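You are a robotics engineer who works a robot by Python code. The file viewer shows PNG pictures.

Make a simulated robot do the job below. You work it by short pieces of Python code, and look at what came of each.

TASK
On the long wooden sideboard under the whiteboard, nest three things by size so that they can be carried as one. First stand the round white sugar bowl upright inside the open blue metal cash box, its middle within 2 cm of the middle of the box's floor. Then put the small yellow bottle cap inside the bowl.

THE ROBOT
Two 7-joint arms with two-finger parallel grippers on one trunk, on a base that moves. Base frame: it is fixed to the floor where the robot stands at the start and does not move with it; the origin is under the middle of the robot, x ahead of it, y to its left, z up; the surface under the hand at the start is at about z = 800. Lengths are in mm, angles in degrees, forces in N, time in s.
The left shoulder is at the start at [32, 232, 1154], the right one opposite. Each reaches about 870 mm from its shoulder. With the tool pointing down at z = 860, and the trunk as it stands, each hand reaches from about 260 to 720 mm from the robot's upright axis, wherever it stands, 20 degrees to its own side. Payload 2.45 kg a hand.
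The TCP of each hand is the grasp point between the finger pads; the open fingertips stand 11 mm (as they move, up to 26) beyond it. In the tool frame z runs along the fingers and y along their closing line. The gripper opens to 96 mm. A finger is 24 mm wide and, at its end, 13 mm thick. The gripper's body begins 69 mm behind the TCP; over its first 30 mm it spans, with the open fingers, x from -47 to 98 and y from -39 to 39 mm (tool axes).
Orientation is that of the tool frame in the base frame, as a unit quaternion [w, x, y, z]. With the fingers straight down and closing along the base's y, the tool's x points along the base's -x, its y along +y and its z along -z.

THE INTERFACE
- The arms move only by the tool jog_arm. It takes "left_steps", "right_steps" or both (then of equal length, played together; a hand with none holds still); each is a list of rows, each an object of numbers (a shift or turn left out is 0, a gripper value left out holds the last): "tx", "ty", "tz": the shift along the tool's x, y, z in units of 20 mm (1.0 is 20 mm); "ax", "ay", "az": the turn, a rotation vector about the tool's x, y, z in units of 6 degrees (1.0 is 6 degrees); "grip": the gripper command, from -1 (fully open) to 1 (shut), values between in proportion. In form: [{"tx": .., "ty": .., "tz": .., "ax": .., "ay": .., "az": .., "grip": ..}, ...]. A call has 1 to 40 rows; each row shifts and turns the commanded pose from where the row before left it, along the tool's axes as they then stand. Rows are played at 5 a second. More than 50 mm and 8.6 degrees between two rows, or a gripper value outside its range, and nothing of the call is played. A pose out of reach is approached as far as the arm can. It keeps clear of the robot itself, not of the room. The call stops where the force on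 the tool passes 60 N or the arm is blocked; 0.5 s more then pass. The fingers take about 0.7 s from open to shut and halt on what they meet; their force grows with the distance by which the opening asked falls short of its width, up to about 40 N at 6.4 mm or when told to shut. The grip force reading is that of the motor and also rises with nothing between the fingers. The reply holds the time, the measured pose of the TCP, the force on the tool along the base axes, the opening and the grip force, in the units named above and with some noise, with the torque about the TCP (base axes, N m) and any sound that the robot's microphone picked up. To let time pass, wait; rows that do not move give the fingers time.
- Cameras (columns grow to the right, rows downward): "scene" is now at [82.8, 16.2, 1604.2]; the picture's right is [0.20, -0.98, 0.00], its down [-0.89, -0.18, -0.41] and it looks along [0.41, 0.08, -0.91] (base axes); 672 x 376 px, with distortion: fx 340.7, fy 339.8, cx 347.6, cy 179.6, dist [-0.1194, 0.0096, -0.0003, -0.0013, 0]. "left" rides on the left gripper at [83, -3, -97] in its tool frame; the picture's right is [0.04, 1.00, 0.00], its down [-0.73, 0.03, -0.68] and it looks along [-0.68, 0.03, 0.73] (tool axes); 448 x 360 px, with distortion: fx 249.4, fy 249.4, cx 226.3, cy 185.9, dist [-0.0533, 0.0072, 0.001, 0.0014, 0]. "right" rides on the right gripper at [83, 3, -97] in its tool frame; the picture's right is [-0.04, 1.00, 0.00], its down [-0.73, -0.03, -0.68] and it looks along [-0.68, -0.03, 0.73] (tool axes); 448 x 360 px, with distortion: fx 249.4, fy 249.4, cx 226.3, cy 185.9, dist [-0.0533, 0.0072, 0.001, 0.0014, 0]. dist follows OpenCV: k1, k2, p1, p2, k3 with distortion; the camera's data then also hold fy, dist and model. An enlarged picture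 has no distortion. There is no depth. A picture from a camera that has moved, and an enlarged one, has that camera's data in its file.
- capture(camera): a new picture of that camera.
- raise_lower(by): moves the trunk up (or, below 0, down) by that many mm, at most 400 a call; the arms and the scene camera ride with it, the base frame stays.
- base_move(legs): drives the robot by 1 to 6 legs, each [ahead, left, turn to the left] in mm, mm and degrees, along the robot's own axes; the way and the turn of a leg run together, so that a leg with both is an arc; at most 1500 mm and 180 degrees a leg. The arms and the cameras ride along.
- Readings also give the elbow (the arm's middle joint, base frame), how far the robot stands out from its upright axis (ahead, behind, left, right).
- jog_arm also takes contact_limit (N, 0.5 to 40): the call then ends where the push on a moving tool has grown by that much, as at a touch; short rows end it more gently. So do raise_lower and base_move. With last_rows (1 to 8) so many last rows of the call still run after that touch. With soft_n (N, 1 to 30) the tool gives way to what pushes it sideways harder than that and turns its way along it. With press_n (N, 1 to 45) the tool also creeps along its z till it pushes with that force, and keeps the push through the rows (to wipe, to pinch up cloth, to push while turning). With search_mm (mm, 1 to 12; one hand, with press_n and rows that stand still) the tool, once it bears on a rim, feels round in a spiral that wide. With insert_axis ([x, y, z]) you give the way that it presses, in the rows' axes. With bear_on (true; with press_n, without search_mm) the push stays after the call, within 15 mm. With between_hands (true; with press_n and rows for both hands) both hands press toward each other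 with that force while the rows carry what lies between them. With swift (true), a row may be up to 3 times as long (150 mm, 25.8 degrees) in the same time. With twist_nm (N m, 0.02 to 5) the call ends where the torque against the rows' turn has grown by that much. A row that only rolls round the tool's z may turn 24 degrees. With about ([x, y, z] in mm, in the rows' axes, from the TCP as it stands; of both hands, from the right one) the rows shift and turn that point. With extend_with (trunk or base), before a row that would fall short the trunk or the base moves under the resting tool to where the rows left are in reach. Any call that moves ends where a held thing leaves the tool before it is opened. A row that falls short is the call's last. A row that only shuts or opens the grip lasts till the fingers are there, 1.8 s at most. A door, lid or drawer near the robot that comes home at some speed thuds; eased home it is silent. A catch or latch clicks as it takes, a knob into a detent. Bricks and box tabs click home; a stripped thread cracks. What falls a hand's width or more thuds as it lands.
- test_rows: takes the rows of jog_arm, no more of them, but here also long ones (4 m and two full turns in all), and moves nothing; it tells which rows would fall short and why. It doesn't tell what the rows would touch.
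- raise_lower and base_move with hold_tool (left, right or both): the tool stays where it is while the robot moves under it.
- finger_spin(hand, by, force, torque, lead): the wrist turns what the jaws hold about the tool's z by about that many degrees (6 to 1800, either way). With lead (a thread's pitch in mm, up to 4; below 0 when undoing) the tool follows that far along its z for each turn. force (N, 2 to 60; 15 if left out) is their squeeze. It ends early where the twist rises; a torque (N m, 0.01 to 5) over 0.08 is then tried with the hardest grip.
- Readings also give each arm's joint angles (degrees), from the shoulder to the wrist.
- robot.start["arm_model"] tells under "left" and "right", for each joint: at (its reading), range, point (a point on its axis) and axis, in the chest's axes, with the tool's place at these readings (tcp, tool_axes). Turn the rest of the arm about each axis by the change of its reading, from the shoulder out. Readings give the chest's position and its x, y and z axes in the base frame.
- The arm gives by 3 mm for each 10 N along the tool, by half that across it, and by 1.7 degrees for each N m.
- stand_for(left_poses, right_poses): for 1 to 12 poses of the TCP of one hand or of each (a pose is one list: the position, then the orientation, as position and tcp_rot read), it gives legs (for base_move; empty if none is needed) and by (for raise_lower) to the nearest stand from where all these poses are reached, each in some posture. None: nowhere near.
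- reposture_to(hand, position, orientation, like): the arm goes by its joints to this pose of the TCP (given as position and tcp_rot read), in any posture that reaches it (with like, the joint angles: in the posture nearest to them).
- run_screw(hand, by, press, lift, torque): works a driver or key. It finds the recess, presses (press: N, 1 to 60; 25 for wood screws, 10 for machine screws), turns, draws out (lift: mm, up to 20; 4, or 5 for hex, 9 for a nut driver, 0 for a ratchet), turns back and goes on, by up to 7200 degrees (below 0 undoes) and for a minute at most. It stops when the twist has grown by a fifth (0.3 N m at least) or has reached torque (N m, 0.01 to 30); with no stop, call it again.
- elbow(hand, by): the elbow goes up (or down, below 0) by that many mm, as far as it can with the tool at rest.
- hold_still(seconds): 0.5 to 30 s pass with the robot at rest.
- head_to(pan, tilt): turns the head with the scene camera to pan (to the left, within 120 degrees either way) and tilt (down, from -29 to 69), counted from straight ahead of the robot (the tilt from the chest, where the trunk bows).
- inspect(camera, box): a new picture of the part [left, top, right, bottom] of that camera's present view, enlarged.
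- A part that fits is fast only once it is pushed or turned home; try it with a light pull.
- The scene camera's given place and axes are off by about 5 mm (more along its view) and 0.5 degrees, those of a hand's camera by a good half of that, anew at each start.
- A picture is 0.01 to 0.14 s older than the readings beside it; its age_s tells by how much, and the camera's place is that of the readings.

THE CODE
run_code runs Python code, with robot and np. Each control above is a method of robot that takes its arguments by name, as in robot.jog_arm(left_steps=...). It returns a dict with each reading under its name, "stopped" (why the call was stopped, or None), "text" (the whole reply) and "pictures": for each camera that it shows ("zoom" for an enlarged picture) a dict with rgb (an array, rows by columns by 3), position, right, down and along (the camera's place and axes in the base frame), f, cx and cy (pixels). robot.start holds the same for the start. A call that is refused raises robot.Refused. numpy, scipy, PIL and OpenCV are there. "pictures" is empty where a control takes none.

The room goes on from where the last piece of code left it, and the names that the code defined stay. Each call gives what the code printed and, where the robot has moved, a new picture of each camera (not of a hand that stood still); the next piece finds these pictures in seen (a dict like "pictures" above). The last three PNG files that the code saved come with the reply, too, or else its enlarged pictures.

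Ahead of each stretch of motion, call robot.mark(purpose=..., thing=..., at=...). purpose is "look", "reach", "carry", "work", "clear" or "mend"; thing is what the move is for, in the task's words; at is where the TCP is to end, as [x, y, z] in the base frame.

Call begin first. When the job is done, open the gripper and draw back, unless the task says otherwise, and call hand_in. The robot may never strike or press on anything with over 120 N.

Request:
begin()

```text
The code runs in /workdir/runs/start0.
t: 0.0
left_position: [316.9, 397.1, 1112.5]
left_tcp_rot: [-0.001, -0.001, 1.0, 0.001]
left_ft_force: [-0.4, 0.0, 0.2]
left_moment: [-0.03, 0.02, 0.02]
left_grip_width: 96.0
left_grasp_force: 0.1
left_joint angles: [12.9, 109.4, 11.2, 123.7, 117.6, -95.9, 35.4]
left_elbow: [40.9, 554.6, 1279.2]
right_position: [312.8, 5.7, 1265.4]
right_tcp_rot: [-0.001, -0.001, 1.0, 0.0]
right_ft_force: [0.6, 0.2, -0.1]
right_moment: [-0.01, 0.0, 0.01]
right_grip_width: 96.1
right_grasp_force: 0.1
right_joint angles: [120.9, 12.2, -63.5, 96.9, -56.1, 115.1, -81.0]
right_elbow: [329.8, -277.1, 1322.8]
trunk travel left (down, up): [-322.0, 245.0]
robot x, y, heading: [3.7, -0.1, -0.0]
stands out: [404.0, 276.0, 637.0, 343.0]
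chest position: [15.3, 3.2, 1153.3]
chest axes: [[0.9981, -0.0002, -0.0619], [0.0, 1.0, -0.0025], [0.0619, 0.0025, 0.9981]]
head pan, tilt: [11.4, 65.3]
at 0 s; pictures: scene, right, left
```

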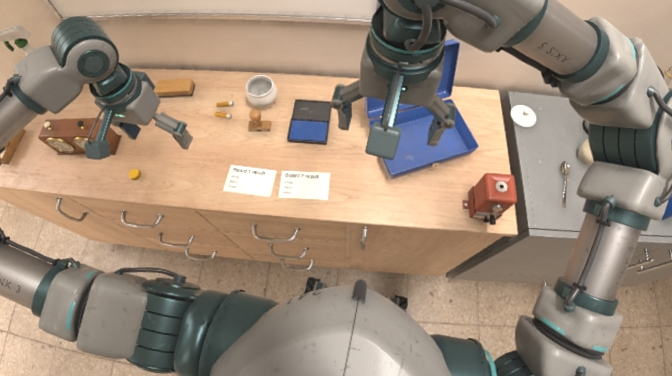

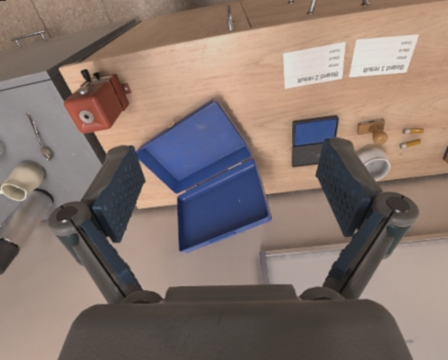

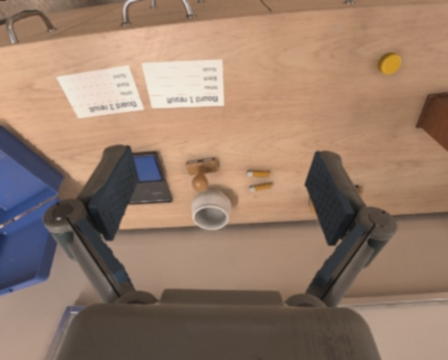

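```python
import numpy as np, cv2, json
from PIL import Image
S=robot.start
print(S.keys())
for k,p in S['pictures'].items():
    print(k,{a:(b if a!='rgb' else b.shape) for a,b in p.items()})
print(S['arm_model'])
z1=robot.inspect(camera='scene',box=[200,55,340,155])
z2=robot.inspect(camera='scene',box=[330,25,530,235])
z3=robot.inspect(camera='left',box=[160,140,290,245])
print(z1['text'])
print({a:(b if a!='rgb' else b.shape) for a,b in z1['pictures']['zoom'].items()})
```

```text
dict_keys(['stopped', 'text', 't', 'left_position', 'left_tcp_rot', 'left_ft_force', 'left_moment', 'left_grip_width', 'left_grasp_force', 'left_joint angles', 'left_elbow', 'right_position', 'right_tcp_rot', 'right_ft_force', 'right_moment', 'right_grip_width', 'right_grasp_force', 'right_joint angles', 'right_elbow', 'trunk travel left (down, up)', 'robot x, y, heading', 'stands out', 'chest position', 'chest axes', 'head pan, tilt', 'pictures', 'arm_model'])
scene {'position': array([  82.8,   16.2, 1604.2]), 'right': array([ 0.197 , -0.9804,  0.0019]), 'down': array([-0.8921, -0.18  , -0.4145]), 'along': array([ 0.4067,  0.08  , -0.9101]), 'f': 340.7, 'cx': 347.6, 'cy': 179.6, 'fy': 339.8, 'dist': array([-0.1194,  0.0096, -0.0003, -0.0013,  0.    ]), 'model': 'radial', 'age_s': 0.047, 'rgb': (376, 672, 3)}
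right {'position': array([ 231.2,    7.7, 1363.5]), 'right': array([ 0.0409,  0.9992, -0.0017]), 'down': array([ 0.7341, -0.0288,  0.6784]), 'along': array([ 0.6778, -0.029 , -0.7346]), 'f': 249.4, 'cx': 226.3, 'cy': 185.9, 'fy': 249.4, 'dist': array([-0.0533,  0.0072,  0.001 ,  0.0014,  0.    ]), 'model': 'radial', 'age_s': 0.037, 'rgb': (360, 448, 3)}
left {'position': array([ 233.9,  394.8, 1211.4]), 'right': array([-3.910e-02,  9.992e-01, -5.000e-04]), 'down': array([0.7342, 0.0291, 0.6783]), 'along': array([ 0.6778,  0.0261, -0.7348]), 'f': 249.4, 'cx': 226.3, 'cy': 185.9, 'fy': 249.4, 'dist': array([-0.0533,  0.0072,  0.001 ,  0.0014,  0.    ]), 'model': 'radial', 'age_s': 0.025, 'rgb': (360, 448, 3)}
{'left': {'at': [12.94, 109.4, 11.2, 123.7, 117.61, -95.94, 35.41], 'range': [[-66.0, 170.0], [-23.0, 147.0], [-147.0, 147.0], [2.0, 144.0], [-164.0, 164.0], [-115.0, 115.0], [-172.0, 172.0]], 'point': [[16.5, 158.5, 1.5], [16.5, 229.5, 1.7], [8.7, 326.5, 35.2], [18.4, 550.9, 125.7], [113.2, 515.1, 156.2], [286.0, 390.8, 189.1], [289.5, 391.0, 134.2]], 'axis': [[0.0002, -1.0, -0.0025], [0.9739, -0.0004, 0.2268], [0.0755, -0.9424, -0.3258], [0.399, 0.328, -0.8563], [-0.8022, 0.5773, -0.1526], [-0.5786, -0.8146, -0.0405], [-0.0639, -0.0042, 0.9979]], 'slides': [False, False, False, False, False, False, False], 'tcp': [299.2, 391.7, -17.1], 'tool_axes': [[-0.998, 0.0006, -0.0639], [0.0003, 1.0, 0.0042], [0.0639, 0.0042, -0.9979]]}, 'right': {'at': [120.88, 12.21, -63.48, 96.93, -56.12, 115.11, -80.99], 'range': [[-66.0, 170.0], [-23.0, 147.0], [-147.0, 147.0], [2.0, 144.0], [-164.0, 164.0], [-115.0, 115.0], [-172.0, 172.0]], 'point': [[16.5, -164.3, 0.7], [16.5, -235.3, 0.5], [102.8, -257.2, 52.4], [301.9, -281.7, 188.0], [309.8, -194.4, 247.4], [273.4, -2.2, 337.4], [276.9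, -1.9, 282.5]], 'axis': [[0.0002, -1.0, -0.0025], [0.5158, 0.0022, -0.8567], [0.8374, -0.2126, 0.5036], [-0.5423, -0.4383, 0.7168], [-0.1689, 0.8926, 0.4181], [-0.9856, -0.1566, -0.0637], [0.0638, 0.0041, -0.998]], 'slides': [False, False, False, False, False, False, False], 'tcp': [286.6, -1.3, 131.3], 'tool_axes': [[-0.998, 0.0, -0.0638], [-0.0003, 1.0, 0.0041], [0.0638, 0.0041, -0.998]]}}
3.59 times; it has an f, cx and cy of its own
{'position': array([  82.8,   16.2, 1604.2]), 'right': array([ 0.197 , -0.9804,  0.0019]), 'down': array([-0.8921, -0.18  , -0.4145]), 'along': array([ 0.4067,  0.08  , -0.9101]), 'f': 1221.7, 'cx': 624.6, 'cy': 466.2, 'age_s': 0.047, 'rgb': (378, 672, 3)}
at 0 s; pictures: 002_zoom.png, 003_zoom.png, 004_zoom.png
```

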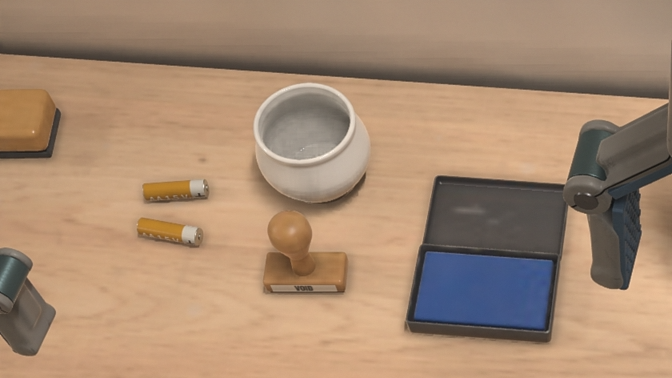

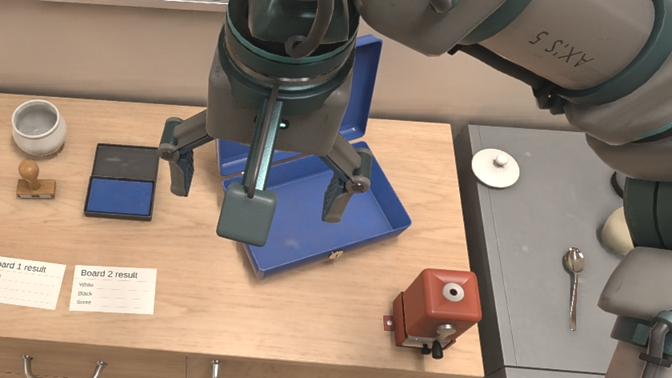

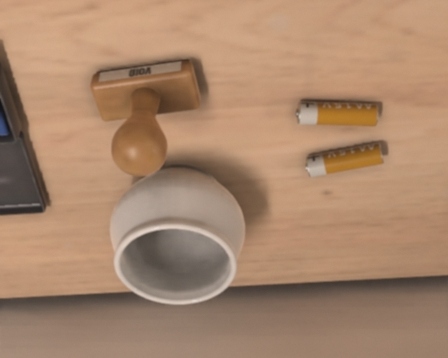

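```python
def ray(p,u,v):
    if 'dist' in p:
        K=np.array([[p['f'],0,p['cx']],[0,p.get('fy',p['f']),p['cy']],[0,0,1]])
        x,y=cv2.undistortPointsIter(np.array([[[u,v]]],float),K,np.array(p['dist']),None,None,(3,100,1e-9))[0,0]
    else:
        x=(u-p['cx'])/p['f']; y=(v-p['cy'])/p['f']
    d=np.array(p['along'])+x*np.array(p['right'])+y*np.array(p['down'])
    return np.array(p['position'],float),d/np.linalg.norm(d)
def onz(p,u,v,z):
    o,d=ray(p,u,v); return o+d*(z-o[2])/d[2]
def tri(*obs):
    A=np.zeros((3,3));b=np.zeros(3);R=[ray(*o) for o in obs]
    for o,d in R:
        M=np.eye(3)-np.outer(d,d);A+=M;b+=M@o
    X=np.linalg.solve(A,b)
    return X,[round(float(np.linalg.norm(np.cross(X-o,d))),1) for o,d in R]
def proj(p,X):
    X=np.atleast_2d(X)-np.array(p['position'])
    c=np.stack([X@p['right'],X@p['down'],X@p['along']],1)
    if 'dist' in p:
        K=np.array([[p['f'],0,p['cx']],[0,p.get('fy',p['f']),p['cy']],[0,0,1]])
        return cv2.projectPoints(c,np.zeros(3),np.zeros(3),K,np.array(p['dist']))[0][:,0]
    return np.stack([p['cx']+p['f']*c[:,0]/c[:,2],p['cy']+p['f']*c[:,1]/c[:,2]],1)
np.set_printoptions(precision=1,suppress=True)
Z=lambda r:r['pictures']['zoom']
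z1,z2,z3=Z(z1),Z(z2),Z(z3)
z4=Z(robot.inspect(camera='right',box=[115,90,305,260]))
z5=Z(robot.inspect(camera='scene',box=[80,145,190,205]))
z6=Z(robot.inspect(camera='left',box=[350,35,430,95]))
```

```text
at 0 s; pictures: 005_zoom.png, 006_zoom.png, 007_zoom.png
```

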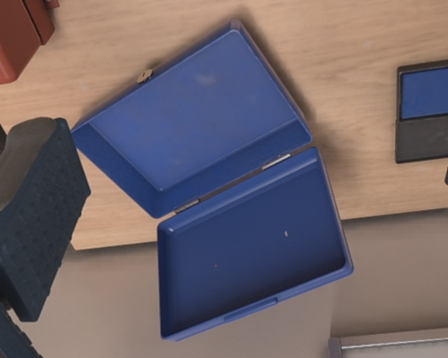

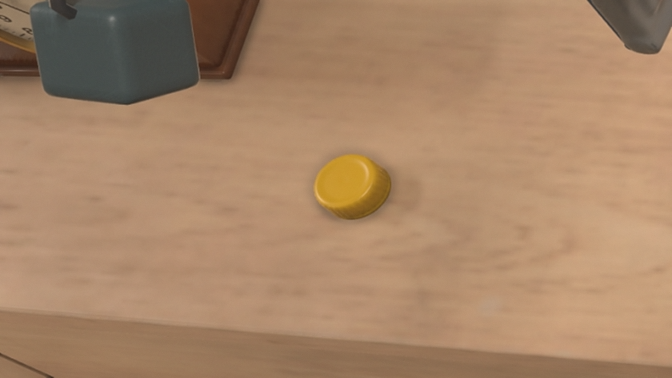

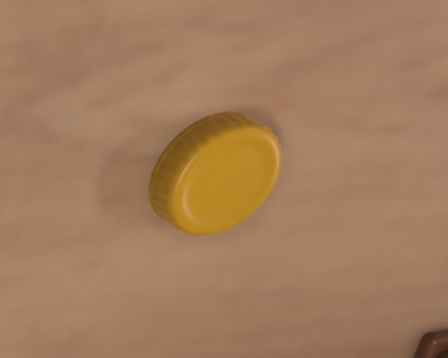

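```python
P=S['pictures']
print('cap top',tri((z5,343,181),(z6,228,179)))
print('bowl rim c',tri((z1,305,124),(z3,175,263)))
print('stamp knob',tri((z1,289,232),(z3,139,148)))
print('stamp label',tri((z1,303,289),(z3,141,72)))
print('bat',tri((z1,190,188),(z3,318,113)),tri((z1,182,234),(z3,324,164)))
print('paper',tri((P['scene'],223,191),(P['left'],222.5,59.5),(P['right'],418.5,35.5)),tri((P['scene'],328,200),(P['left'],56.5,77),(P['right'],283,53)))
print('box front L',tri((z2,258,277),(z4,237,23)))
print('box front R',tri((z2,411,225),(z4,70,131)))
print('box back R',tri((z2,366,143),(z4,157,218)))
print('box back L',tri((z2,222,181),(z4,313,139)))
print('lid top R',tri((z2,381,36),(z4,163,340)))
print('latch',tri((z2,335,256),(z4,145,75)))
z7=Z(robot.inspect(camera='scene',box=[230,65,300,115]))
z8=Z(robot.inspect(camera='left',box=[180,180,245,235]))
z9=Z(robot.inspect(camera='scene',box=[360,90,490,185]))
```

```text
cap top (array([331.2, 635.5, 838.3]), [0.4, 0.4])
bowl rim c (array([646.6, 376.8, 864.1]), [0.2, 0.2])
stamp knob (array([548.3, 357.4, 865.4]), [0.1, 0.1])
stamp label (array([533.5, 354.9, 814.5]), [1.0, 1.0])
bat (array([600.5, 472.3, 792.6]), [16.7, 16.7]) (array([555.3, 455. , 848.6]), [14.4, 14.4])
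paper (array([348. , 394.1, 800. ]), [3.2, 1.1, 2.4]) (array([378.7, 121.5, 800. ]), [3.4, 2.0, 2.6])
box front L (array([497.2, -27.7, 744.6]), [4.6, 4.6])
box front R (array([ 565.5, -226.4,  867.9]), [1.1, 1.1])
box back R (array([ 669.2, -139.6,  908.5]), [3.1, 3.1])
box back L (array([602.8,  59.2, 845.7]), [2.9, 2.9])
lid top R (array([ 733.9, -120.2, 1042.5]), [1.7, 1.7])
latch (array([ 477.3, -116.2,  899.9]), [3.8, 3.8])
at 0 s; pictures: 008_zoom.png, 009_zoom.png, 010_zoom.png
```

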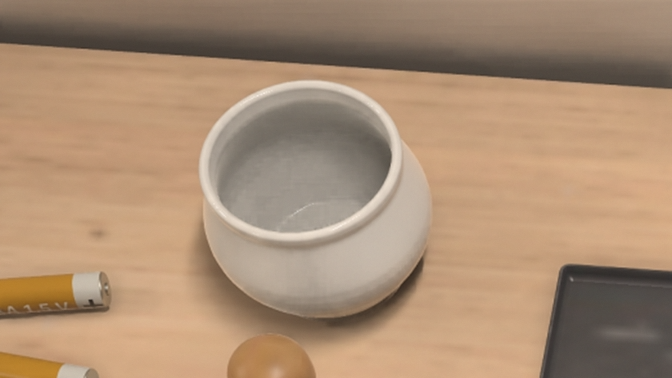

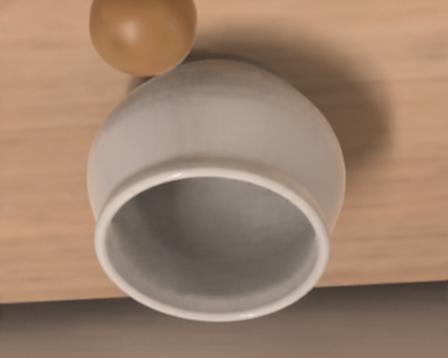

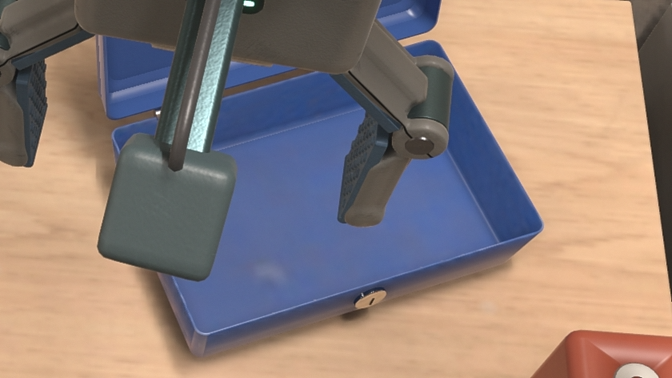

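```python
from scipy.optimize import least_squares
# bowl rim outer edge pts
r7=[(199.5,168),(312,80),(402,150),(290,244),(225,110),(375,105),(378,209),(222,218)]
r8=[(95,241),(213,321),(330,249),(212,168),(125,295),(300,298),(122,192),(300,196)]
def res(x):
    out=[]
    for p,pts in((z7,r7),(z8,r8)):
        for u,v in pts:
            out.append(np.linalg.norm(onz(p,u,v,x[2])[:2]-x[:2])-x[3])
    return out
s=least_squares(res,[646,376,864,35]);print('rim',s.x,np.array(s.fun))
B=s.x
# belly
for p,pts in((z8,[(87,180),(345,180)]),(z7,[(432,210),(203,215)])):
    for u,v in pts:
        o,d=ray(p,u,v); n=np.cross(d,[0,0,1]);n/=np.linalg.norm(n)
        t=((B[:2]-o[:2])@d[:2])/(d[:2]@d[:2])
        print('belly r',abs((B[:3]-o)@n),'z',o[2]+t*d[2])
for z in (808,812,816):
    print(z,'cap',onz(z5,343,181,z),onz(z6,228,179,z),np.linalg.norm(onz(z6,188,231,z)-onz(z6,268,129,z)))
for z in (850,860,870):
    print(z)
    a=[onz(z9,u,v,z) for u,v in [(195,337),(546,229),(436,38),(110,130)]]
    b=[onz(z4,u,v,z) for u,v in [(238,25),(69,132),(156,220),(314,140)]]
    for q in (a,b):
        print(np.array(q)[:,:2].tolist().__repr__() if 0 else np.array(q)[:,:2].ravel(),[round(np.linalg.norm(q[i]-q[(i+1)%4])) for i in range(4)],np.mean(q,0))
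print('floor',[onz(z4,u,v,802) for u,v in[(161,190),(299,118),(89,124)]])
print('floor scene',[onz(z9,u,v,802) for u,v in[(499,241),(447,150),(225,149),(355,108)]],onz(z9,196,356,800))
print('edge',[onz(P['left'],u,v,800) for u,v in[(5,45),(440,3),(160,227),(440,213)]])
```

```text
rim [645.3 376.6 867.5  38.8] [-1.2 -0.5  0.4  1.8  0.1 -1.6  1.7 -0.3 -1.2  0.8  0.5 -0.9  0.4  1.
 -1.  -0.2]
belly r 42.658638821610914 z 845.3487301824725
belly r 44.55316788745596 z 839.1036569766522
belly r 43.03693423253109 z 821.226095336261
belly r 41.47126735308224 z 855.6069939735429
808 cap [341.5 659.8 808. ] [338.7 655.2 808. ] 29.948056921674453
812 cap [340.2 656.6 812. ] [337.7 652.6 812. ] 29.651100482193286
816 cap [338.9 653.4 816. ] [336.6 650.1 816. ] 29.35414404271217
850
[ 454.   -18.4  578.5 -235.   721.5 -152.4  598.4   61.8] [250, 165, 247, 165] [588.1 -86.  850. ]
[ 455.8  -24.3  580.3 -236.6  732.2 -158.2  603.8   58.2] [246, 171, 252, 169] [593.  -90.2 850. ]
860
[ 449.1  -17.9  572.  -231.7  713.  -150.2  591.5   61.2] [247, 163, 244, 163] [581.4 -84.7 860. ]
[ 451.4  -23.7  573.5 -231.9  722.5 -155.   596.6   57.2] [241, 168, 247, 166] [586.  -88.3 860. ]
870
[ 444.1  -17.5  565.4 -228.4  704.5 -148.   584.7   60.6] [243, 161, 241, 161] [574.7 -83.3 870. ]
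[ 447.   -23.   566.7 -227.1  712.7 -151.8  589.3   56.2] [237, 164, 242, 163] [578.9 -86.4 870. ]
floor [array([ 718.7, -155.7,  802. ]), array([603.2,  42.6, 802. ]), array([ 601.6, -229.8,  802. ])]
floor scene [array([ 593.7, -219. ,  802. ]), array([ 662.6, -178.1,  802. ]), array([631.5, -20. , 802. ]), array([ 686.1, -109.1,  802. ])] [464.7 -23.4 800. ]
edge [array([332.1,  57.8, 800. ]), array([255.9, 691.4, 800. ]), array([769.3, 238.6, 800. ]), array([686.4, 966.1, 800. ])]
at 0 s; pictures: none, as the robot has not moved
```

```python
from scipy.spatial.transform import Rotation as Rot, Slerp
def q2R(q): return Rot.from_quat([q[1],q[2],q[3],q[0]])
def R2q(R):
    x,y,z,w=R.as_quat(); return [float(w),float(x),float(y),float(z)]
DOWN=q2R([0,0,1,0])
def ori(yaw=0,tilt=0):
    # tilt>0: fingers point ahead
    return Rot.from_euler('z',yaw,degrees=True)*Rot.from_euler('y',-tilt,degrees=True)*DOWN
def rows_from(p0,R0,poses,grips=None):
    rows=[];p=np.array(p0,float);R=R0
    for i,(p1,R1) in enumerate(poses):
        t=R.inv().apply(np.array(p1,float)-p)/20; a=(R.inv()*R1).as_rotvec(degrees=True)/6
        r=dict(tx=float(t[0]),ty=float(t[1]),tz=float(t[2]),ax=float(a[0]),ay=float(a[1]),az=float(a[2]))
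        if grips is not None and grips[i] is not None: r['grip']=float(grips[i])
        rows.append(r);p=np.array(p1,float);R=R1
    return rows
last=S
def cur(h): return np.array(last[h+'_position'],float),q2R(last[h+'_tcp_rot'])
for yb in (0,15,30):
    poses=[([645,377,950],ori(yb)),([645,377,835],ori(yb)),([645,377,930],ori(yb)),([590,150,930],ori(20)),([570,-40,930],ori(28)),([587,-87,930],ori(30)),([587,-87,838],ori(30))]
    print(yb,robot.test_rows(left_steps=rows_from(*cur('left'),poses))['text'])
print(robot.stand_for(left_poses=[list(map(float,p))+R2q(R) for p,R in poses]+[[339,654,820]+R2q(ori(30))])['text'])
za=Z(robot.inspect(camera='scene',box=[310,70,380,140]))
zb=Z(robot.inspect(camera='scene',box=[405,85,475,155]))
zc=Z(robot.inspect(camera='scene',box=[135,100,205,160]))
```

```text
0 left hand would fall short: row 1, 2, 3, 4, 5, 6, 7 (row 1: joint 1, 2 at its end (1 is at the shoulder); short by 15.0 mm and 0.0 degrees; another posture of the arm reaches the last pose; with extend_with the robot looks for a place from which the rows are in reach)
15 left hand would fall short: row 1, 2, 3, 4, 5, 6, 7 (row 1: joint 1, 2 at its end (1 is at the shoulder); short by 15.0 mm and 1.0 degrees; another posture of the arm reaches the last pose; with extend_with the robot looks for a place from which the rows are in reach)
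30 left hand would fall short: row 1, 2, 3, 4, 5, 6, 7 (row 1: joint 1, 2 at its end (1 is at the shoulder); short by 15.0 mm and 1.0 degrees; another posture of the arm reaches the last pose; with extend_with the robot looks for a place from which the rows are in reach)
legs: [[0.0, 75.0, 0.0], [0.0, 0.0, -60.0]]
by: 0.0
at 0 s; pictures: scene, 015_zoom.png, 016_zoom.png, 017_zoom.png
```

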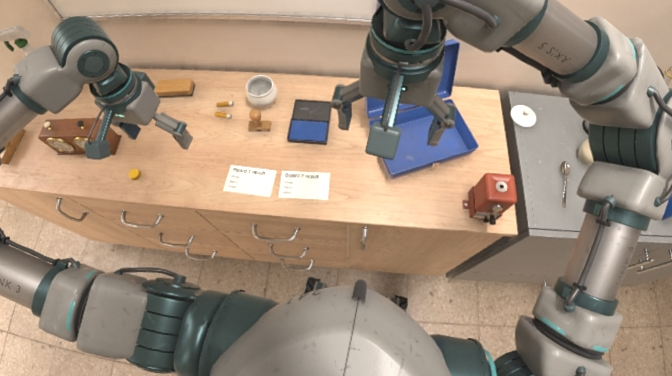

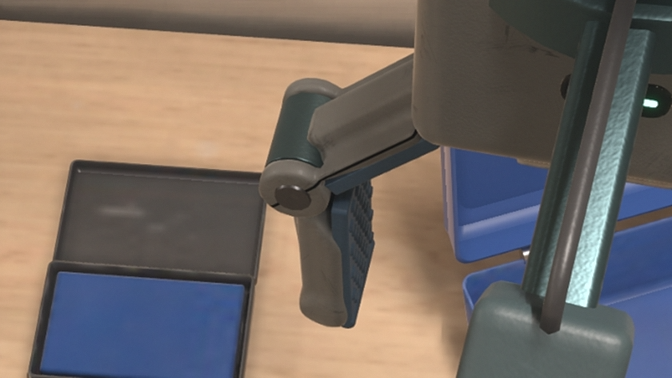

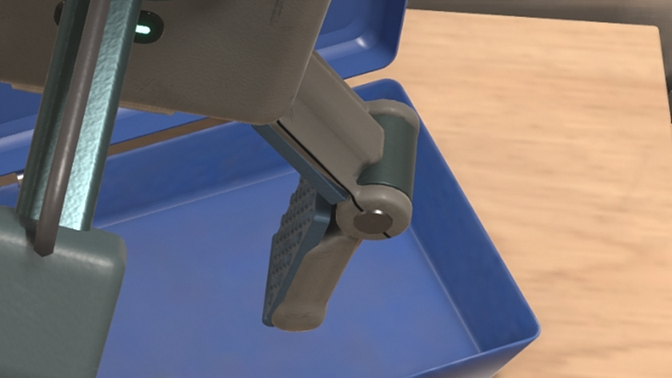

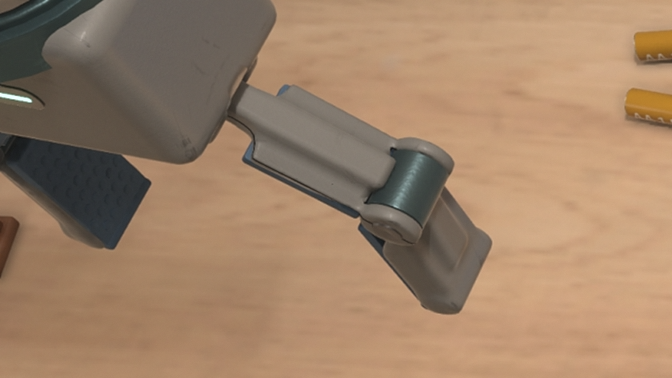

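```python
AM=S['arm_model']
def fk(h,q,st=None,cp=None,ca=None):
    st=st or last
    m=AM[h];R=np.eye(3);t=np.zeros(3);pts=[]
    for i in range(7):
        p=np.array(m['point'][i]);pts.append(R@p+t)
        Ri=Rot.from_rotvec(np.array(m['axis'][i])*np.radians(q[i]-m['at'][i])).as_matrix()
        t=R@(p-Ri@p)+t;R=R@Ri
    C=np.array(st['chest axes'] if ca is None else ca).T;c=np.array(st['chest position'] if cp is None else cp)
    return C@(R@np.array(m['tcp'])+t)+c,Rot.from_matrix(C@R@np.array(m['tool_axes']).T),np.array(pts)@C.T+c
p,R,pts=fk('left',S['left_joint angles']);print(p,R2q(R));print(pts)
print(fk('right',S['right_joint angles'])[2])
def ik(h,p,R,q0,w=0.02,**k):
    lo,hi=np.array(AM[h]['range']).T
    def f(q):
        a,b,_=fk(h,q,**k);return np.r_[a-p,(b*R.inv()).as_rotvec(degrees=True)*5,(q-q0)*w]
    s=least_squares(f,np.clip(q0,lo+2.1,hi-2.1),bounds=(lo+2,hi-2));return s.x,np.linalg.norm(s.fun[:6])
rng=np.random.default_rng(0)
lo,hi=np.array(AM['left']['range']).T
for name,p,R in(('bowl',[645,377,835],ori(0)),('box',[587,-87,838],ori(30)),('box0',[587,-87,838],ori(0)),('cap',[339,654,822],ori(30))):
    print(name)
    for i in range(8):
        q,e=ik('left',np.array(p,float),R,rng.uniform(lo,hi))
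        print('  ',q,round(e,1),fk('left',q)[2][3])
# finger geometry from the right hand: points on the plane tool x=+12
pr,Rr=cur('right')
def ontool(p,u,v,x,pr=pr,Rr=Rr):
    o,d=ray(p,u,v);o=Rr.inv().apply(o-pr);d=Rr.inv().apply(d);return o+d*(x-o[0])/d[0]
for n,(u,v) in dict(tipin=(352,327),tipout=(302,312),kn=(291,195),knout=(260,185),padtop=(345,195),back=(297,222),mid=(301,280)).items(): print(n,ontool(za,u,v,12))
for n,(u,v) in dict(tipin=(264,324),tipout=(322,322),kn=(374,221),knout=(411,215),padtop=(318,212),back=(360,245),mid=(332,290)).items(): print(n,ontool(zb,u,v,12))
```

```text
[ 313.   394.7 1116.5] [0.0009887255188494983, 0.0003787373237254924, 0.9999991875637908, 0.0007098250815283586]
[[  31.9  161.7 1153.4]
 [  31.9  232.7 1153.4]
 [  26.2  329.8 1187.1]
 [  41.5  554.4 1276.2]
 [ 138.1  518.7 1300.8]
 [ 312.6  394.4 1323.2]
 [ 312.7  394.5 1268.2]]
[[  31.8 -161.1 1153.4]
 [  31.8 -232.1 1153.4]
 [ 121.1 -253.9 1199.9]
 [ 328.2 -278.  1323.1]
 [ 339.8 -190.6 1381.6]
 [ 309.1    1.9 1473.2]
 [ 309.2    2.  1418.2]]
bowl
   [  87.8   16.3 -145.    11.4  -34.4   77.3  170. ] 18.7 [ 362.1  312.  1095.9]
   [  99.5    2.   145.    40.9 -140.4  -62.9  -26.8] 0.1 [ 374.9  262.1 1164.8]
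   [ 87.2  -6.1 102.2  40.9 -95.7 -77.  -34.7] 0.0 [ 373.5  225.6 1110.1]
   [-64.  145.   19.6  66.7 -30.   45.9 170. ] 82.7 [ 307.8  421.2 1237.3]
   [  66.    17.3  -10.2   35.1 -162.    98.1  170. ] 11.8 [ 338.   329.6 1028.5]
   [  83.2   33.6  -90.4   43.2  -91.7   79.4 -170. ] 3.4 [ 329.6  397.4 1099.5]
   [  83.7   33.6  -91.9   43.2  -90.5   78.9 -170. ] 3.4 [ 330.   397.4 1101.7]
   [  83.9   33.6  -92.5   43.2  -90.1   78.7 -170. ] 3.4 [ 330.1  397.4 1102.4]
box
   [ 67.3 -21.  -35.1  33.2  23.  -96.3  66.7] 0.0 [ 325.    93.4 1037.8]
   [  39.8  -21.   -21.7   73.5  162.   106.3 -126.9] 115.8 [242.3  99.2 915.6]
   [ 67.4 -20.8 -35.8  33.3  23.7 -96.2  66.9] 0.0 [ 325.4   94.  1038.1]
   [168.  145.  137.5 137.5 162.   61.1 -90.4] 424.7 [-24.1 412.7 865. ]
   [  75.2  -11.4 -145.     4.    -2.7   61.6  170. ] 281.0 [ 340.5  147.9 1025.9]
   [ 71.8 -16.8 -54.7  33.3  44.3 -92.7  72.1] 0.0 [ 337.1  109.9 1051.3]
   [168.  145.  145.  138.5   6.  -62.2  81.3] 408.4 [-21.3 415.3 866.1]
   [  84.   -21.   145.     4.    42.4   80.1 -132.9] 89.4 [ 350.   126.  1075.6]
box0
   [ 71.5 -16.9 -53.8  33.3  43.4 -92.9  41.9] 0.0 [ 336.7  109.4 1050.6]
   [ 67.3 -21.  -35.   33.3  22.9 -96.3  36.7] 0.1 [ 324.9   93.4 1037.5]
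   [  82.4  -18.1 -145.     4.   -22.7   75.5  170. ] 169.1 [ 341.8  109.2 1067.6]
   [  90.2  -15.3 -115.9   33.3  -70.3   74.  -133.6] 0.1 [ 354.5  115.9 1122.3]
   [  84.   -21.   145.     4.    42.4   80.1 -162.9] 89.4 [ 350.   126.  1075.6]
   [ 67.3 -21.  -35.   33.3  22.9 -96.3  36.7] 0.1 [ 324.9   93.4 1037.6]
   [-64.  145.   55.3 110.1  98.2 -42.7  68.8] 245.7 [ 311.2  409.  1251.1]
   [110.8 -21.  145.  142.  -43.4 -88.9 170. ] 542.6 [ 351.   126.  1227.4]
cap
   [128.6  41.7 145.   82.6  15.9  34.2 145. ] 0.0 [ 245.9  474.1 1274.1]
   [168.   67.5 145.   90.7 123.3 -38.8  11.1] 36.8 [  86.4  556.5 1257.6]
   [-50.7 137.6 -34.4  82.6  13.7  34.  146.5] 0.0 [ 242.5  476.8 1274.7]
   [  -1.1   59.4   22.    82.6 -122.9  100.5 -167.7] 0.0 [ 47.2 534.  987.1]
   [-64.   88.2  46.8  82.7  92.  -69.5  20.8] 0.0 [  50.6  576.4 1138.6]
   [ -52.   138.9  -35.6   82.7 -162.   -34.5  -36.5] 0.0 [ 249.3  471.5 1273.4]
   [-41.5 127.  -26.3  82.6 -20.   34.7 170. ] 0.0 [ 189.3  514.9 1272.6]
   [ 83.9  13.7 102.2  82.6 -81.9 -79.  -68.1] 0.0 [ 352.7  342.6 1093. ]
tipin [12.  53.1  6.7]
tipout [12.  64.6  4. ]
kn [ 12.   65.9 -38.6]
knout [ 12.   72.4 -40.2]
padtop [ 12.   54.7 -41.5]
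back [ 12.   64.9 -29.7]
mid [12.  64.5 -8.7]
tipin [ 12.  -42.8   8.1]
tipout [ 12.  -54.7   3.3]
kn [ 12.  -55.3 -37. ]
knout [ 12.  -61.6 -41. ]
padtop [ 12.  -44.  -36.9]
back [ 12.  -54.8 -28. ]
mid [ 12.  -53.6  -9.9]
at 0 s; pictures: none, as the robot has not moved
```

```python
q0=np.array(S['left_joint angles'])
for seed in ([80,30,-60,40,60,-90,10],[70,35,-50,45,50,-90,10]):
  qg,e=ik('left',np.array([640,377,945.]),ori(0),np.array(seed,float));print(qg,e)
  for s in np.linspace(0,1,9):
    p,R,pts=fk('left',q0+(qg-q0)*s);print(p,R.apply([0,0,100]),pts[3])
zl=Z(robot.inspect(camera='left',box=[0,115,110,300]))
zr1=Z(robot.inspect(camera='right',box=[130,95,260,200]))
```

```text
[  80.6   34.1  -58.2   49.4   65.7 -101.     9.9] 0.003185634541441285
[ 313.   394.7 1116.5] [   0.2    0.1 -100. ] [  41.5  554.4 1276.2]
[ 350.1  443.4 1104.7] [ 10.  -11.2 -98.9] [  42.   570.4 1220.7]
[ 386.3  481.7 1075.7] [ 16.  -19.9 -96.7] [  58.9  575.9 1167.1]
[ 425.7  501.7 1035.3] [ 17.9 -26.3 -94.8] [  90.5  570.6 1120.7]
[469.3 500.4 992.3] [ 16.2 -30.1 -94. ] [ 133.8  554.8 1086.1]
[515.3 480.1 955.7] [ 11.9 -30.2 -94.6] [ 184.3  529.1 1066.4]
[560.7 447.5 932.6] [  6.4 -25.7 -96.4] [ 236.7  494.5 1063.1]
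[602.7 410.7 928. ] [  1.8 -15.6 -98.8] [ 285.8  452.2 1076. ]
[640. 377. 945.] [  -0.   -0. -100.] [ 326.6  403.8 1103.2]
[  77.1   31.9  -47.8   49.4   56.9 -104.6    8. ] 0.0014619474586265082
[ 313.   394.7 1116.5] [   0.2    0.1 -100. ] [  41.5  554.4 1276.2]
[ 352.2  445.8 1108.2] [ 11.5  -9.5 -98.9] [  42.8  570.6 1219.6]
[ 389.2  487.8 1082.5] [ 18.6 -16.8 -96.8] [  60.   575.9 1164.9]
[ 428.5  512.  1044.2] [ 21.2 -22.2 -95.2] [  91.8  570.  1117.2]
[ 471.9  514.3 1001.8] [ 19.9 -25.6 -94.6] [ 135.   553.3 1080.8]
[517.9 495.7 964.4] [ 15.5 -26.1 -95.3] [ 185.4  526.3 1058.9]
[563.3 461.6 939.5] [  9.5 -22.6 -96.9] [ 237.9  490.  1053.2]
[604.7 419.5 932.1] [  3.7 -14.  -98.9] [ 287.3  445.6 1063.4]
[640. 377. 945.] [   0.    0. -100.] [ 328.7  394.8 1087.9]
at 0 s; pictures: 019_zoom.png, 020_zoom.png
```

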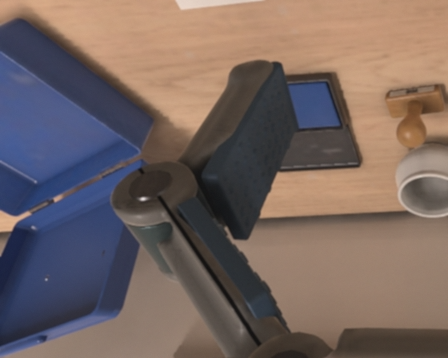

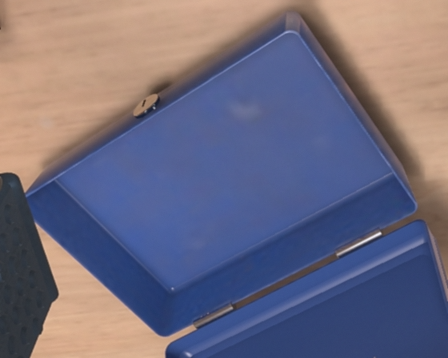

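```python
print('hingeL',tri((zl,115,169),(zr1,359,243)))
print('hingeR',tri((zl,41,206),(zr1,213,316)))
print('backL',tri((zl,140,152),(zr1,416,208)))
print('backR',tri((zl,14,215),(zr1,165,337)))
print('lidL',tri((zl,118,315),(z4,353,270)))
print('floor backR',tri((zl,37,184),(zr1,173,289)))
for z in (855,860,865):
    q=[onz(zr1,u,v,z) for u,v in [(293,27),(22,197),(164,340),(419,209)]]
    print(z,np.array(q)[:,:2].ravel(),[round(np.linalg.norm(q[i]-q[(i+1)%4])) for i in range(4)],np.mean(q,0))
print([onz(zr1,u,v,802) for u,v in [(173,289),(395,172),(55,181)]])
# posture continuity along the job
q=np.array([80.6,34.1,-58.2,49.4,65.7,-101.,9.9])
for p,y in (([645,377,835],0),([645,377,920],0),([570,240,925],10),([490,90,925],20),([520,-30,925],30),([585,-87,920],30),([585,-87,838],30),([500,-30,940],30),([400,350,940],30),([339,654,822],30)):
    q,e=ik('left',np.array(p,float),ori(y),q);print(p,q,round(e,1),fk('left',q)[2][3])
```

```text
hingeL (array([635.8,  11.6, 847.6]), [0.5, 0.5])
hingeR (array([ 708.3, -112.9,  848. ]), [0.8, 0.8])
backL (array([603. ,  55. , 850.1]), [0.2, 0.2])
backR (array([ 728.7, -157.4,  849. ]), [1.9, 1.9])
lidL (array([ 661.1,   89.6, 1008. ]), [0.3, 0.3])
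floor backR (array([ 718.7, -154.7,  801.8]), [0.6, 0.6])
855 [ 456.6  -26.7  577.9 -235.1  729.  -156.9  600.3   56.8] [241, 170, 249, 166] [591.  -90.5 855. ]
860 [ 454.4  -26.3  574.5 -232.7  724.2 -155.2  596.7   56.3] [239, 169, 247, 165] [587.4 -89.5 860. ]
865 [ 452.2  -26.   571.1 -230.3  719.3 -153.6  593.1   55.8] [236, 167, 245, 163] [583.9 -88.5 865. ]
[array([ 717.6, -154.7,  802. ]), array([602.1,  41.9, 802. ]), array([ 599.8, -229.5,  802. ])]
[645, 377, 835] [ 73.   30.3 -59.6  40.9  63.9 -89.1   6.1] 0.0 [ 327.4  383.2 1060.1]
[645, 377, 920] [ 79.2  32.8 -58.7  46.5  65.  -98.1   8.6] 0.0 [ 329.   396.8 1094.6]
[570, 240, 925] [  70.5   34.9  -56.2   81.9   67.8 -106.3   48.2] 0.0 [ 311.2  408.  1053.9]
[490, 90, 925] [  66.5   22.8  -57.5   97.7   66.5 -112.7   83. ] 0.0 [ 330.4  341.9 1020.7]
[520, -30, 925] [  71.6    3.5  -61.    76.9   60.9 -109.6   92.6] 0.0 [ 356.9  227.1 1039.3]
[585, -87, 920] [ 80.3 -12.8 -62.7  41.   58.6 -99.   78.1] 0.0 [ 355.2  130.5 1092.8]
[585, -87, 838] [ 74.5 -14.5 -65.7  34.7  56.  -90.3  75.1] 0.0 [ 343.5  119.6 1059.8]
[500, -30, 940] [  71.6    4.5  -60.6   82.4   62.8 -112.2   96.7] 0.0 [ 357.   233.3 1039.6]
[400, 350, 940] [  57.3   69.7  -48.9  119.3   82.9 -101.6   74.5] 0.0 [ 157.1  546.6 1086.8]
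[339, 654, 822] [ 44.4  91.4 -64.   82.6  94.2 -67.5  20.7] 0.0 [  54.4  576.4 1147.9]
at 0 s; pictures: none, as the robot has not moved
```

```python
pg=np.array([643,377,965.])
qg,e=ik('left',pg,ori(0),np.array([80.6,34.1,-62,49.4,68,-101.,9.9]));print(qg,e)
print(min(fk('left',q0+(qg-q0)*s)[0][2] for s in np.linspace(0,1,30)))
robot.mark(purpose='reach',thing='round white sugar bowl',at=[645,377,835])
last=robot.reposture_to(hand='left',position=pg.tolist(),orientation=R2q(ori(0)),like=qg.tolist())
print(last['text'])
```

```text
[  84.    33.8  -61.1   47.7   68.  -101.7    9.6] 0.0007338176662691268
939.427821367971
t: 3.0
left_position: [644.1, 378.4, 964.0]
left_tcp_rot: [0.001, -0.001, 1.0, 0.001]
left_ft_force: [1.4, 0.7, -0.3]
left_moment: [0.04, 0.03, 0.01]
left_grip_width: 96.0
left_grasp_force: 0.0
left_joint angles: [85.2, 35.4, -64.8, 50.0, 71.3, -100.7, 11.4]
left_elbow: [328.1, 409.0, 1123.8]
right_position: [313.0, 5.6, 1265.4]
right_tcp_rot: [-0.001, -0.001, 1.0, 0.0]
right_ft_force: [0.0, 0.3, -1.3]
right_moment: [0.01, -0.01, 0.03]
right_grip_width: 96.1
right_grasp_force: 0.0
right_joint angles: [121.1, 12.0, -63.4, 96.9, -55.9, 115.1, -80.7]
right_elbow: [330.1, -278.1, 1322.9]
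trunk travel left (down, up): [-322.0, 245.0]
robot x, y, heading: [3.7, -0.1, -0.0]
stands out: [692.0, 276.0, 485.0, 343.0]
chest position: [17.9, 2.8, 1153.7]
chest axes: [[0.998, -0.0002, -0.0638], [0.0001, 1.0, -0.0018], [0.0638, 0.0018, 0.998]]
head pan, tilt: [11.4, 65.3]
at 3 s; pictures: scene, left
```

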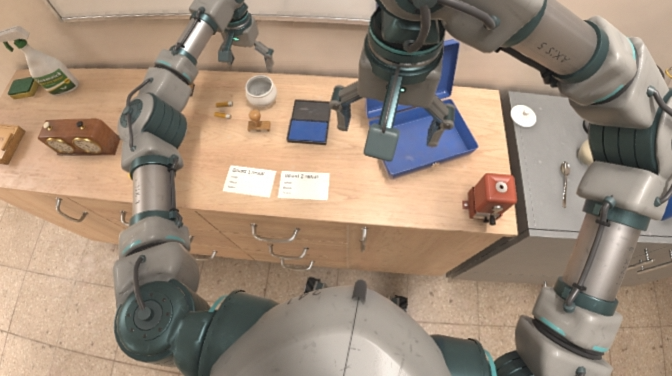

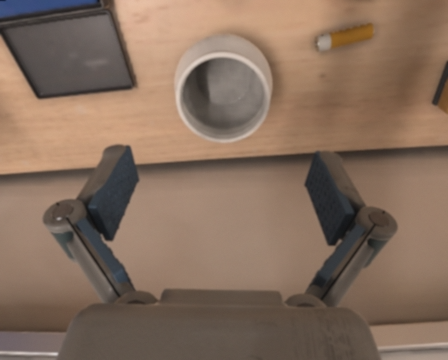

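```python
zb2=Z(robot.inspect(camera='left',box=[160,25,288,150]))
L1=seen['left']
im=zb2['rgb'].copy()
im=cv2.resize(im,None,fx=2,fy=2,interpolation=cv2.INTER_CUBIC)
th=np.linspace(0,2*np.pi,48)
def circ(c,r): return np.stack([c[0]+r*np.cos(th),c[1]+r*np.sin(th),0*th+c[2]],1)
for u,v in proj(zb2,circ(B[:3],B[3])): cv2.circle(im,(int(2*u),int(2*v)),2,(255,0,0),-1)
Image.fromarray(im).save('a.png')
```

```text
at 3 s; pictures: a.png
```

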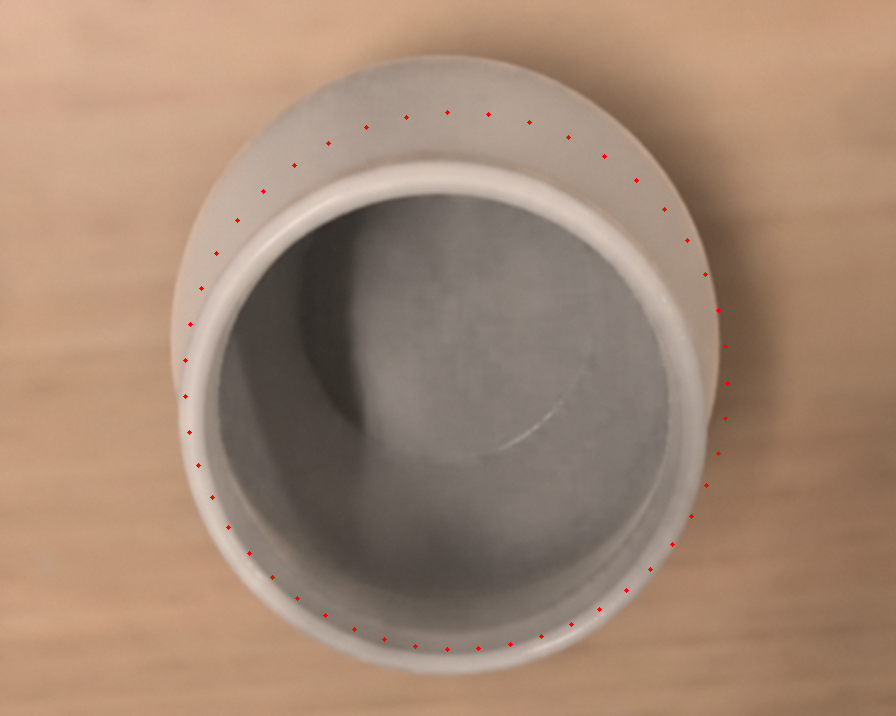

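```python
rb=[(u/2,v/2) for u,v in [(180,415),(707,425),(445,674),(440,160),(255,592),(633,600),(258,232),(628,235)]]
def res(x):
    out=[]
    for p,pts in((zb2,rb),(z8,r8)):
        for u,v in pts:
            out.append(np.linalg.norm(onz(p,u,v,x[2])[:2]-x[:2])-x[3])
    return out
s=least_squares(res,[646,376,864,35]);print('rim',s.x,np.array(s.fun));B=s.x
print('inner',[np.linalg.norm(onz(zb2,u/2,v/2,B[2])[:2]-B[:2]) for u,v in[(204,415),(684,420),(220,410),(669,410)]])
for p,pts in((z8,[(87,180),(345,180)]),(zb2,[(171/2,340/2),(720/2,340/2)])):
    for u,v in pts:
        o,d=ray(p,u,v); n=np.cross(d,[0,0,1]);n/=np.linalg.norm(n)
        t=((B[:2]-o[:2])@d[:2])/(d[:2]@d[:2])
        print('belly r',abs((B[:3]-o)@n),'z',o[2]+t*d[2])
o,d=ray(zb2,448/2,312/2);t=((B[:2]-o[:2])@d[:2])/(d[:2]@d[:2]);print('floor',o+t*d)
# finger symmetry in the hand camera (checks its sideways calibration)
pl,Rl=cur('left')
print(ontool(L1,130,146,12,pl,Rl),ontool(L1,316,152,12,pl,Rl),ontool(L1,139,178,-12,pl,Rl),ontool(L1,305,183,-12,pl,Rl))
```

```text
rim [653.  376.  861.8  39.4] [ 1.  -1.1  0.1  0.2  0.5 -0.5  0.9 -0.6 -1.4 -0.1  0.8 -0.  -0.4  0.6
 -0.6  0.6]
inner [np.float64(36.93818618703587), np.float64(34.94923242053986), np.float64(34.63557615059738), np.float64(32.84507566295549)]
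belly r 43.246328111726 z 838.5208726596306
belly r 45.58755354012989 z 832.1991401152383
belly r 42.75708273496967 z 874.4572543750085
belly r 41.761135894051385 z 867.9167234994038
floor [653.  375.2 803.7]
[ 12.  -48.3   3.2] [12.  42.9  3.3] [-12.  -49.6   7. ] [-12.   44.3   7.1]
at 3 s; pictures: none, as the robot has not moved
```

```python
bp=[(171,340),(720,340),(445,55),(250,140),(640,142),(190,238),(700,235)]
for z in (820,825,830,835):
    print(z,np.array([np.linalg.norm(onz(zb2,u/2,v/2,z)[:2]-[653,375.1]) for u,v in bp]))
f1=Z(robot.inspect(camera='left',box=[35,135,165,250]))
f2=Z(robot.inspect(camera='left',box=[280,140,410,255]))
```

```text
820 [47.6 47.1 43.5 44.3 44.  45.6 45.4]
825 [46.6 46.3 44.4 44.7 44.5 45.3 45.3]
830 [45.8 45.5 45.4 45.2 45.  45.2 45.2]
835 [45.  44.8 46.3 45.6 45.6 45.  45.2]
at 3 s; pictures: 024_zoom.png, 025_zoom.png
```

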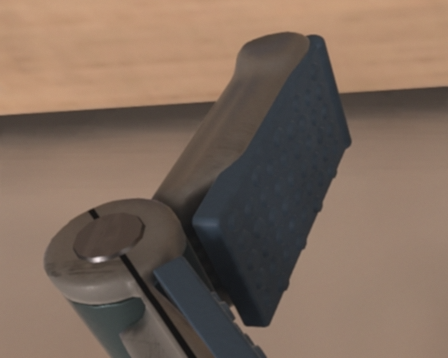

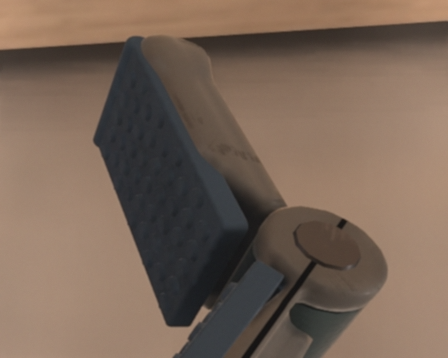

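```python
for (a,b,x) in (((324,37),(127,39),11),((352,143),(93,141),-12),((268,326),(167,326),-12),((109,237),(328,244),14)):
    A=ontool(f1,*a,x,pl,Rl);Bb=ontool(f2,*b,x,pl,Rl);print(A,Bb,(A+Bb)/2)
print('bowl in tool',Rl.inv().apply(np.array([653,375.0,831])-pl))
```

```text
[ 11.  -48.7   4.8] [11.  43.2  5. ] [11.  -2.8  4.9]
[-12.  -48.7   4.8] [-12.   43.4   5.2] [-12.   -2.7   5. ]
[-12.  -50.5 -35.1] [-12.   45.2 -34.8] [-12.   -2.7 -34.9]
[ 14.  -59.3 -41.2] [ 14.   54.2 -40.5] [ 14.   -2.5 -40.9]
bowl in tool [ -8.6  -3.7 133. ]
at 3 s; pictures: none, as the robot has not moved
```

```python
from scipy.interpolate import CubicSpline
def path(p0,R0,wps,R1,step=40,rad=40,rs=(0,1),nmin=3):
    pts=[np.array(p0,float)]+[np.array(w,float) for w in wps]
    rads=rad if np.iterable(rad) else [rad]*len(pts)
    D=[pts[0]]
    for i in range(1,len(pts)-1):
        a,b,c=pts[i-1:i+2];la,lc=np.linalg.norm(a-b),np.linalg.norm(c-b)
        ra=min(rads[i-1],la*(1 if i==1 else .5));rc=min(rads[i-1],lc*(1 if i==len(pts)-2 else .5))
        A=b+(a-b)/la*ra;C=b+(c-b)/lc*rc
        for t in np.linspace(0,1,20): D.append((1-t)**2*A+2*t*(1-t)*b+t*t*C)
    D.append(pts[-1]);D=np.array(D)
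    s=np.r_[0,np.cumsum(np.linalg.norm(np.diff(D,axis=0),axis=1))];L=s[-1]
    n=max(nmin,int(np.ceil(L/step))+3)
    k=np.arange(n)+.5;v=np.minimum(1,np.minimum(k,n-k)/3);u=np.cumsum(v)/v.sum()
    sl=Slerp([0,1],Rot.concatenate([R0,R1]))
    out=[]
    for x in u:
        w=np.clip((x-rs[0])/(rs[1]-rs[0]),0,1);w=w*w*(3-2*w)
        out.append((np.array([np.interp(x*L,s,D[:,j]) for j in range(3)]),sl(float(np.clip(w,0,1)))))
    return out
def show(r):
    print('stopped',r['stopped'])
    for k in ('t','left_position','left_tcp_rot','left_ft_force','left_moment','left_grip_width','left_grasp_force','left_joint angles','left_elbow'): print(k,r[k])
    print([l for l in r['text'].split('\n') if not l.startswith(('left_','right_','t:','chest','head','trunk','robot x','stands'))])
def go(poses,grips=None,extra=[],**k):
    global last
    last=robot.jog_arm(left_steps=rows_from(*cur('left'),poses,grips)+extra,**k);show(last)
go(path(*cur('left'),[[650,378,866]],ori(0),step=35))
g1=Z(robot.inspect(camera='left',box=[100,60,350,260]))
```

```text
stopped None
t 5.3
left_position [649.6, 375.7, 865.6]
left_tcp_rot [-0.001, -0.001, 1.0, 0.0]
left_ft_force [-0.4, -0.1, -1.1]
left_moment [-0.05, 0.0, -0.02]
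left_grip_width 95.7
left_grasp_force 0.0
left_joint angles [76.9, 32.8, -64.4, 45.2, 68.6, -91.4, 9.1]
left_elbow [328.1, 393.7, 1080.2]
["left joints allow a turn about the tool's z of: [180.0, -170.0]"]
at 5 s; pictures: scene, left, 027_zoom.png
```

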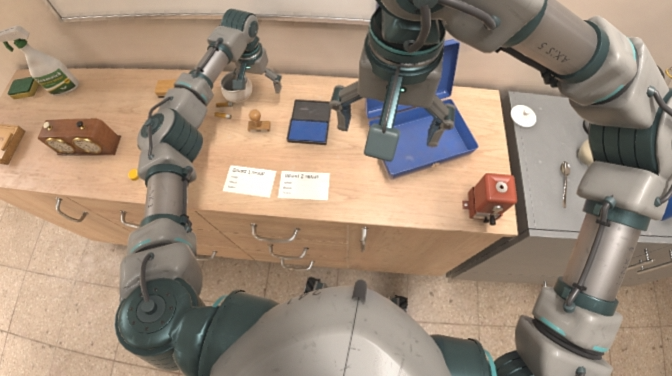

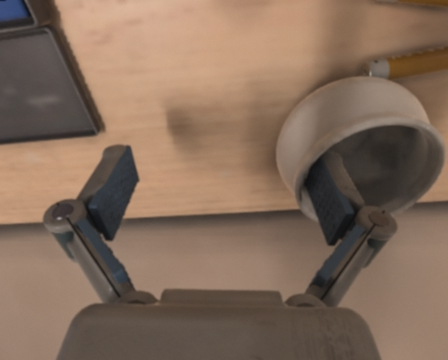

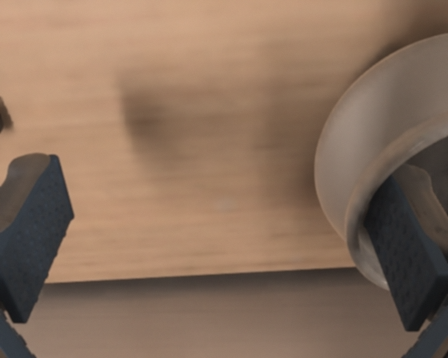

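```python
print(last['text'])
g2=Z(robot.inspect(camera='left',box=[260,45,448,245]))
g3=Z(robot.inspect(camera='scene',box=[185,45,305,140]))
Image.fromarray(cv2.resize(g2['rgb'],None,fx=2,fy=2,interpolation=cv2.INTER_CUBIC)).save('a.png')
Image.fromarray(g3['rgb']).save('b.png')
```

```text
t: 5.3
left_position: [649.6, 375.7, 865.6]
left_tcp_rot: [-0.001, -0.001, 1.0, 0.0]
left_ft_force: [-0.4, -0.1, -1.1]
left_moment: [-0.05, 0.0, -0.02]
left_grip_width: 95.7
left_grasp_force: 0.0
left_joint angles: [76.9, 32.8, -64.4, 45.2, 68.6, -91.4, 9.1]
left_elbow: [328.1, 393.7, 1080.2]
right_position: [313.0, 5.7, 1265.4]
right_tcp_rot: [-0.001, -0.001, 1.0, 0.0]
right_ft_force: [0.0, 0.0, -0.3]
right_moment: [0.01, 0.0, -0.01]
right_grip_width: 96.1
right_grasp_force: 0.1
right_joint angles: [121.1, 12.0, -63.4, 97.0, -55.9, 115.1, -80.7]
right_elbow: [330.1, -278.1, 1322.9]
left joints allow a turn about the tool's z of: [180.0, -170.0]
trunk travel left (down, up): [-322.0, 245.0]
robot x, y, heading: [3.7, -0.1, -0.0]
stands out: [697.0, 276.0, 471.0, 343.0]
chest position: [17.9, 3.0, 1153.6]
chest axes: [[0.998, -0.0002, -0.0638], [0.0, 1.0, -0.002], [0.0638, 0.002, 0.998]]
head pan, tilt: [11.4, 65.3]
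at 5 s; pictures: a.png, b.png
```

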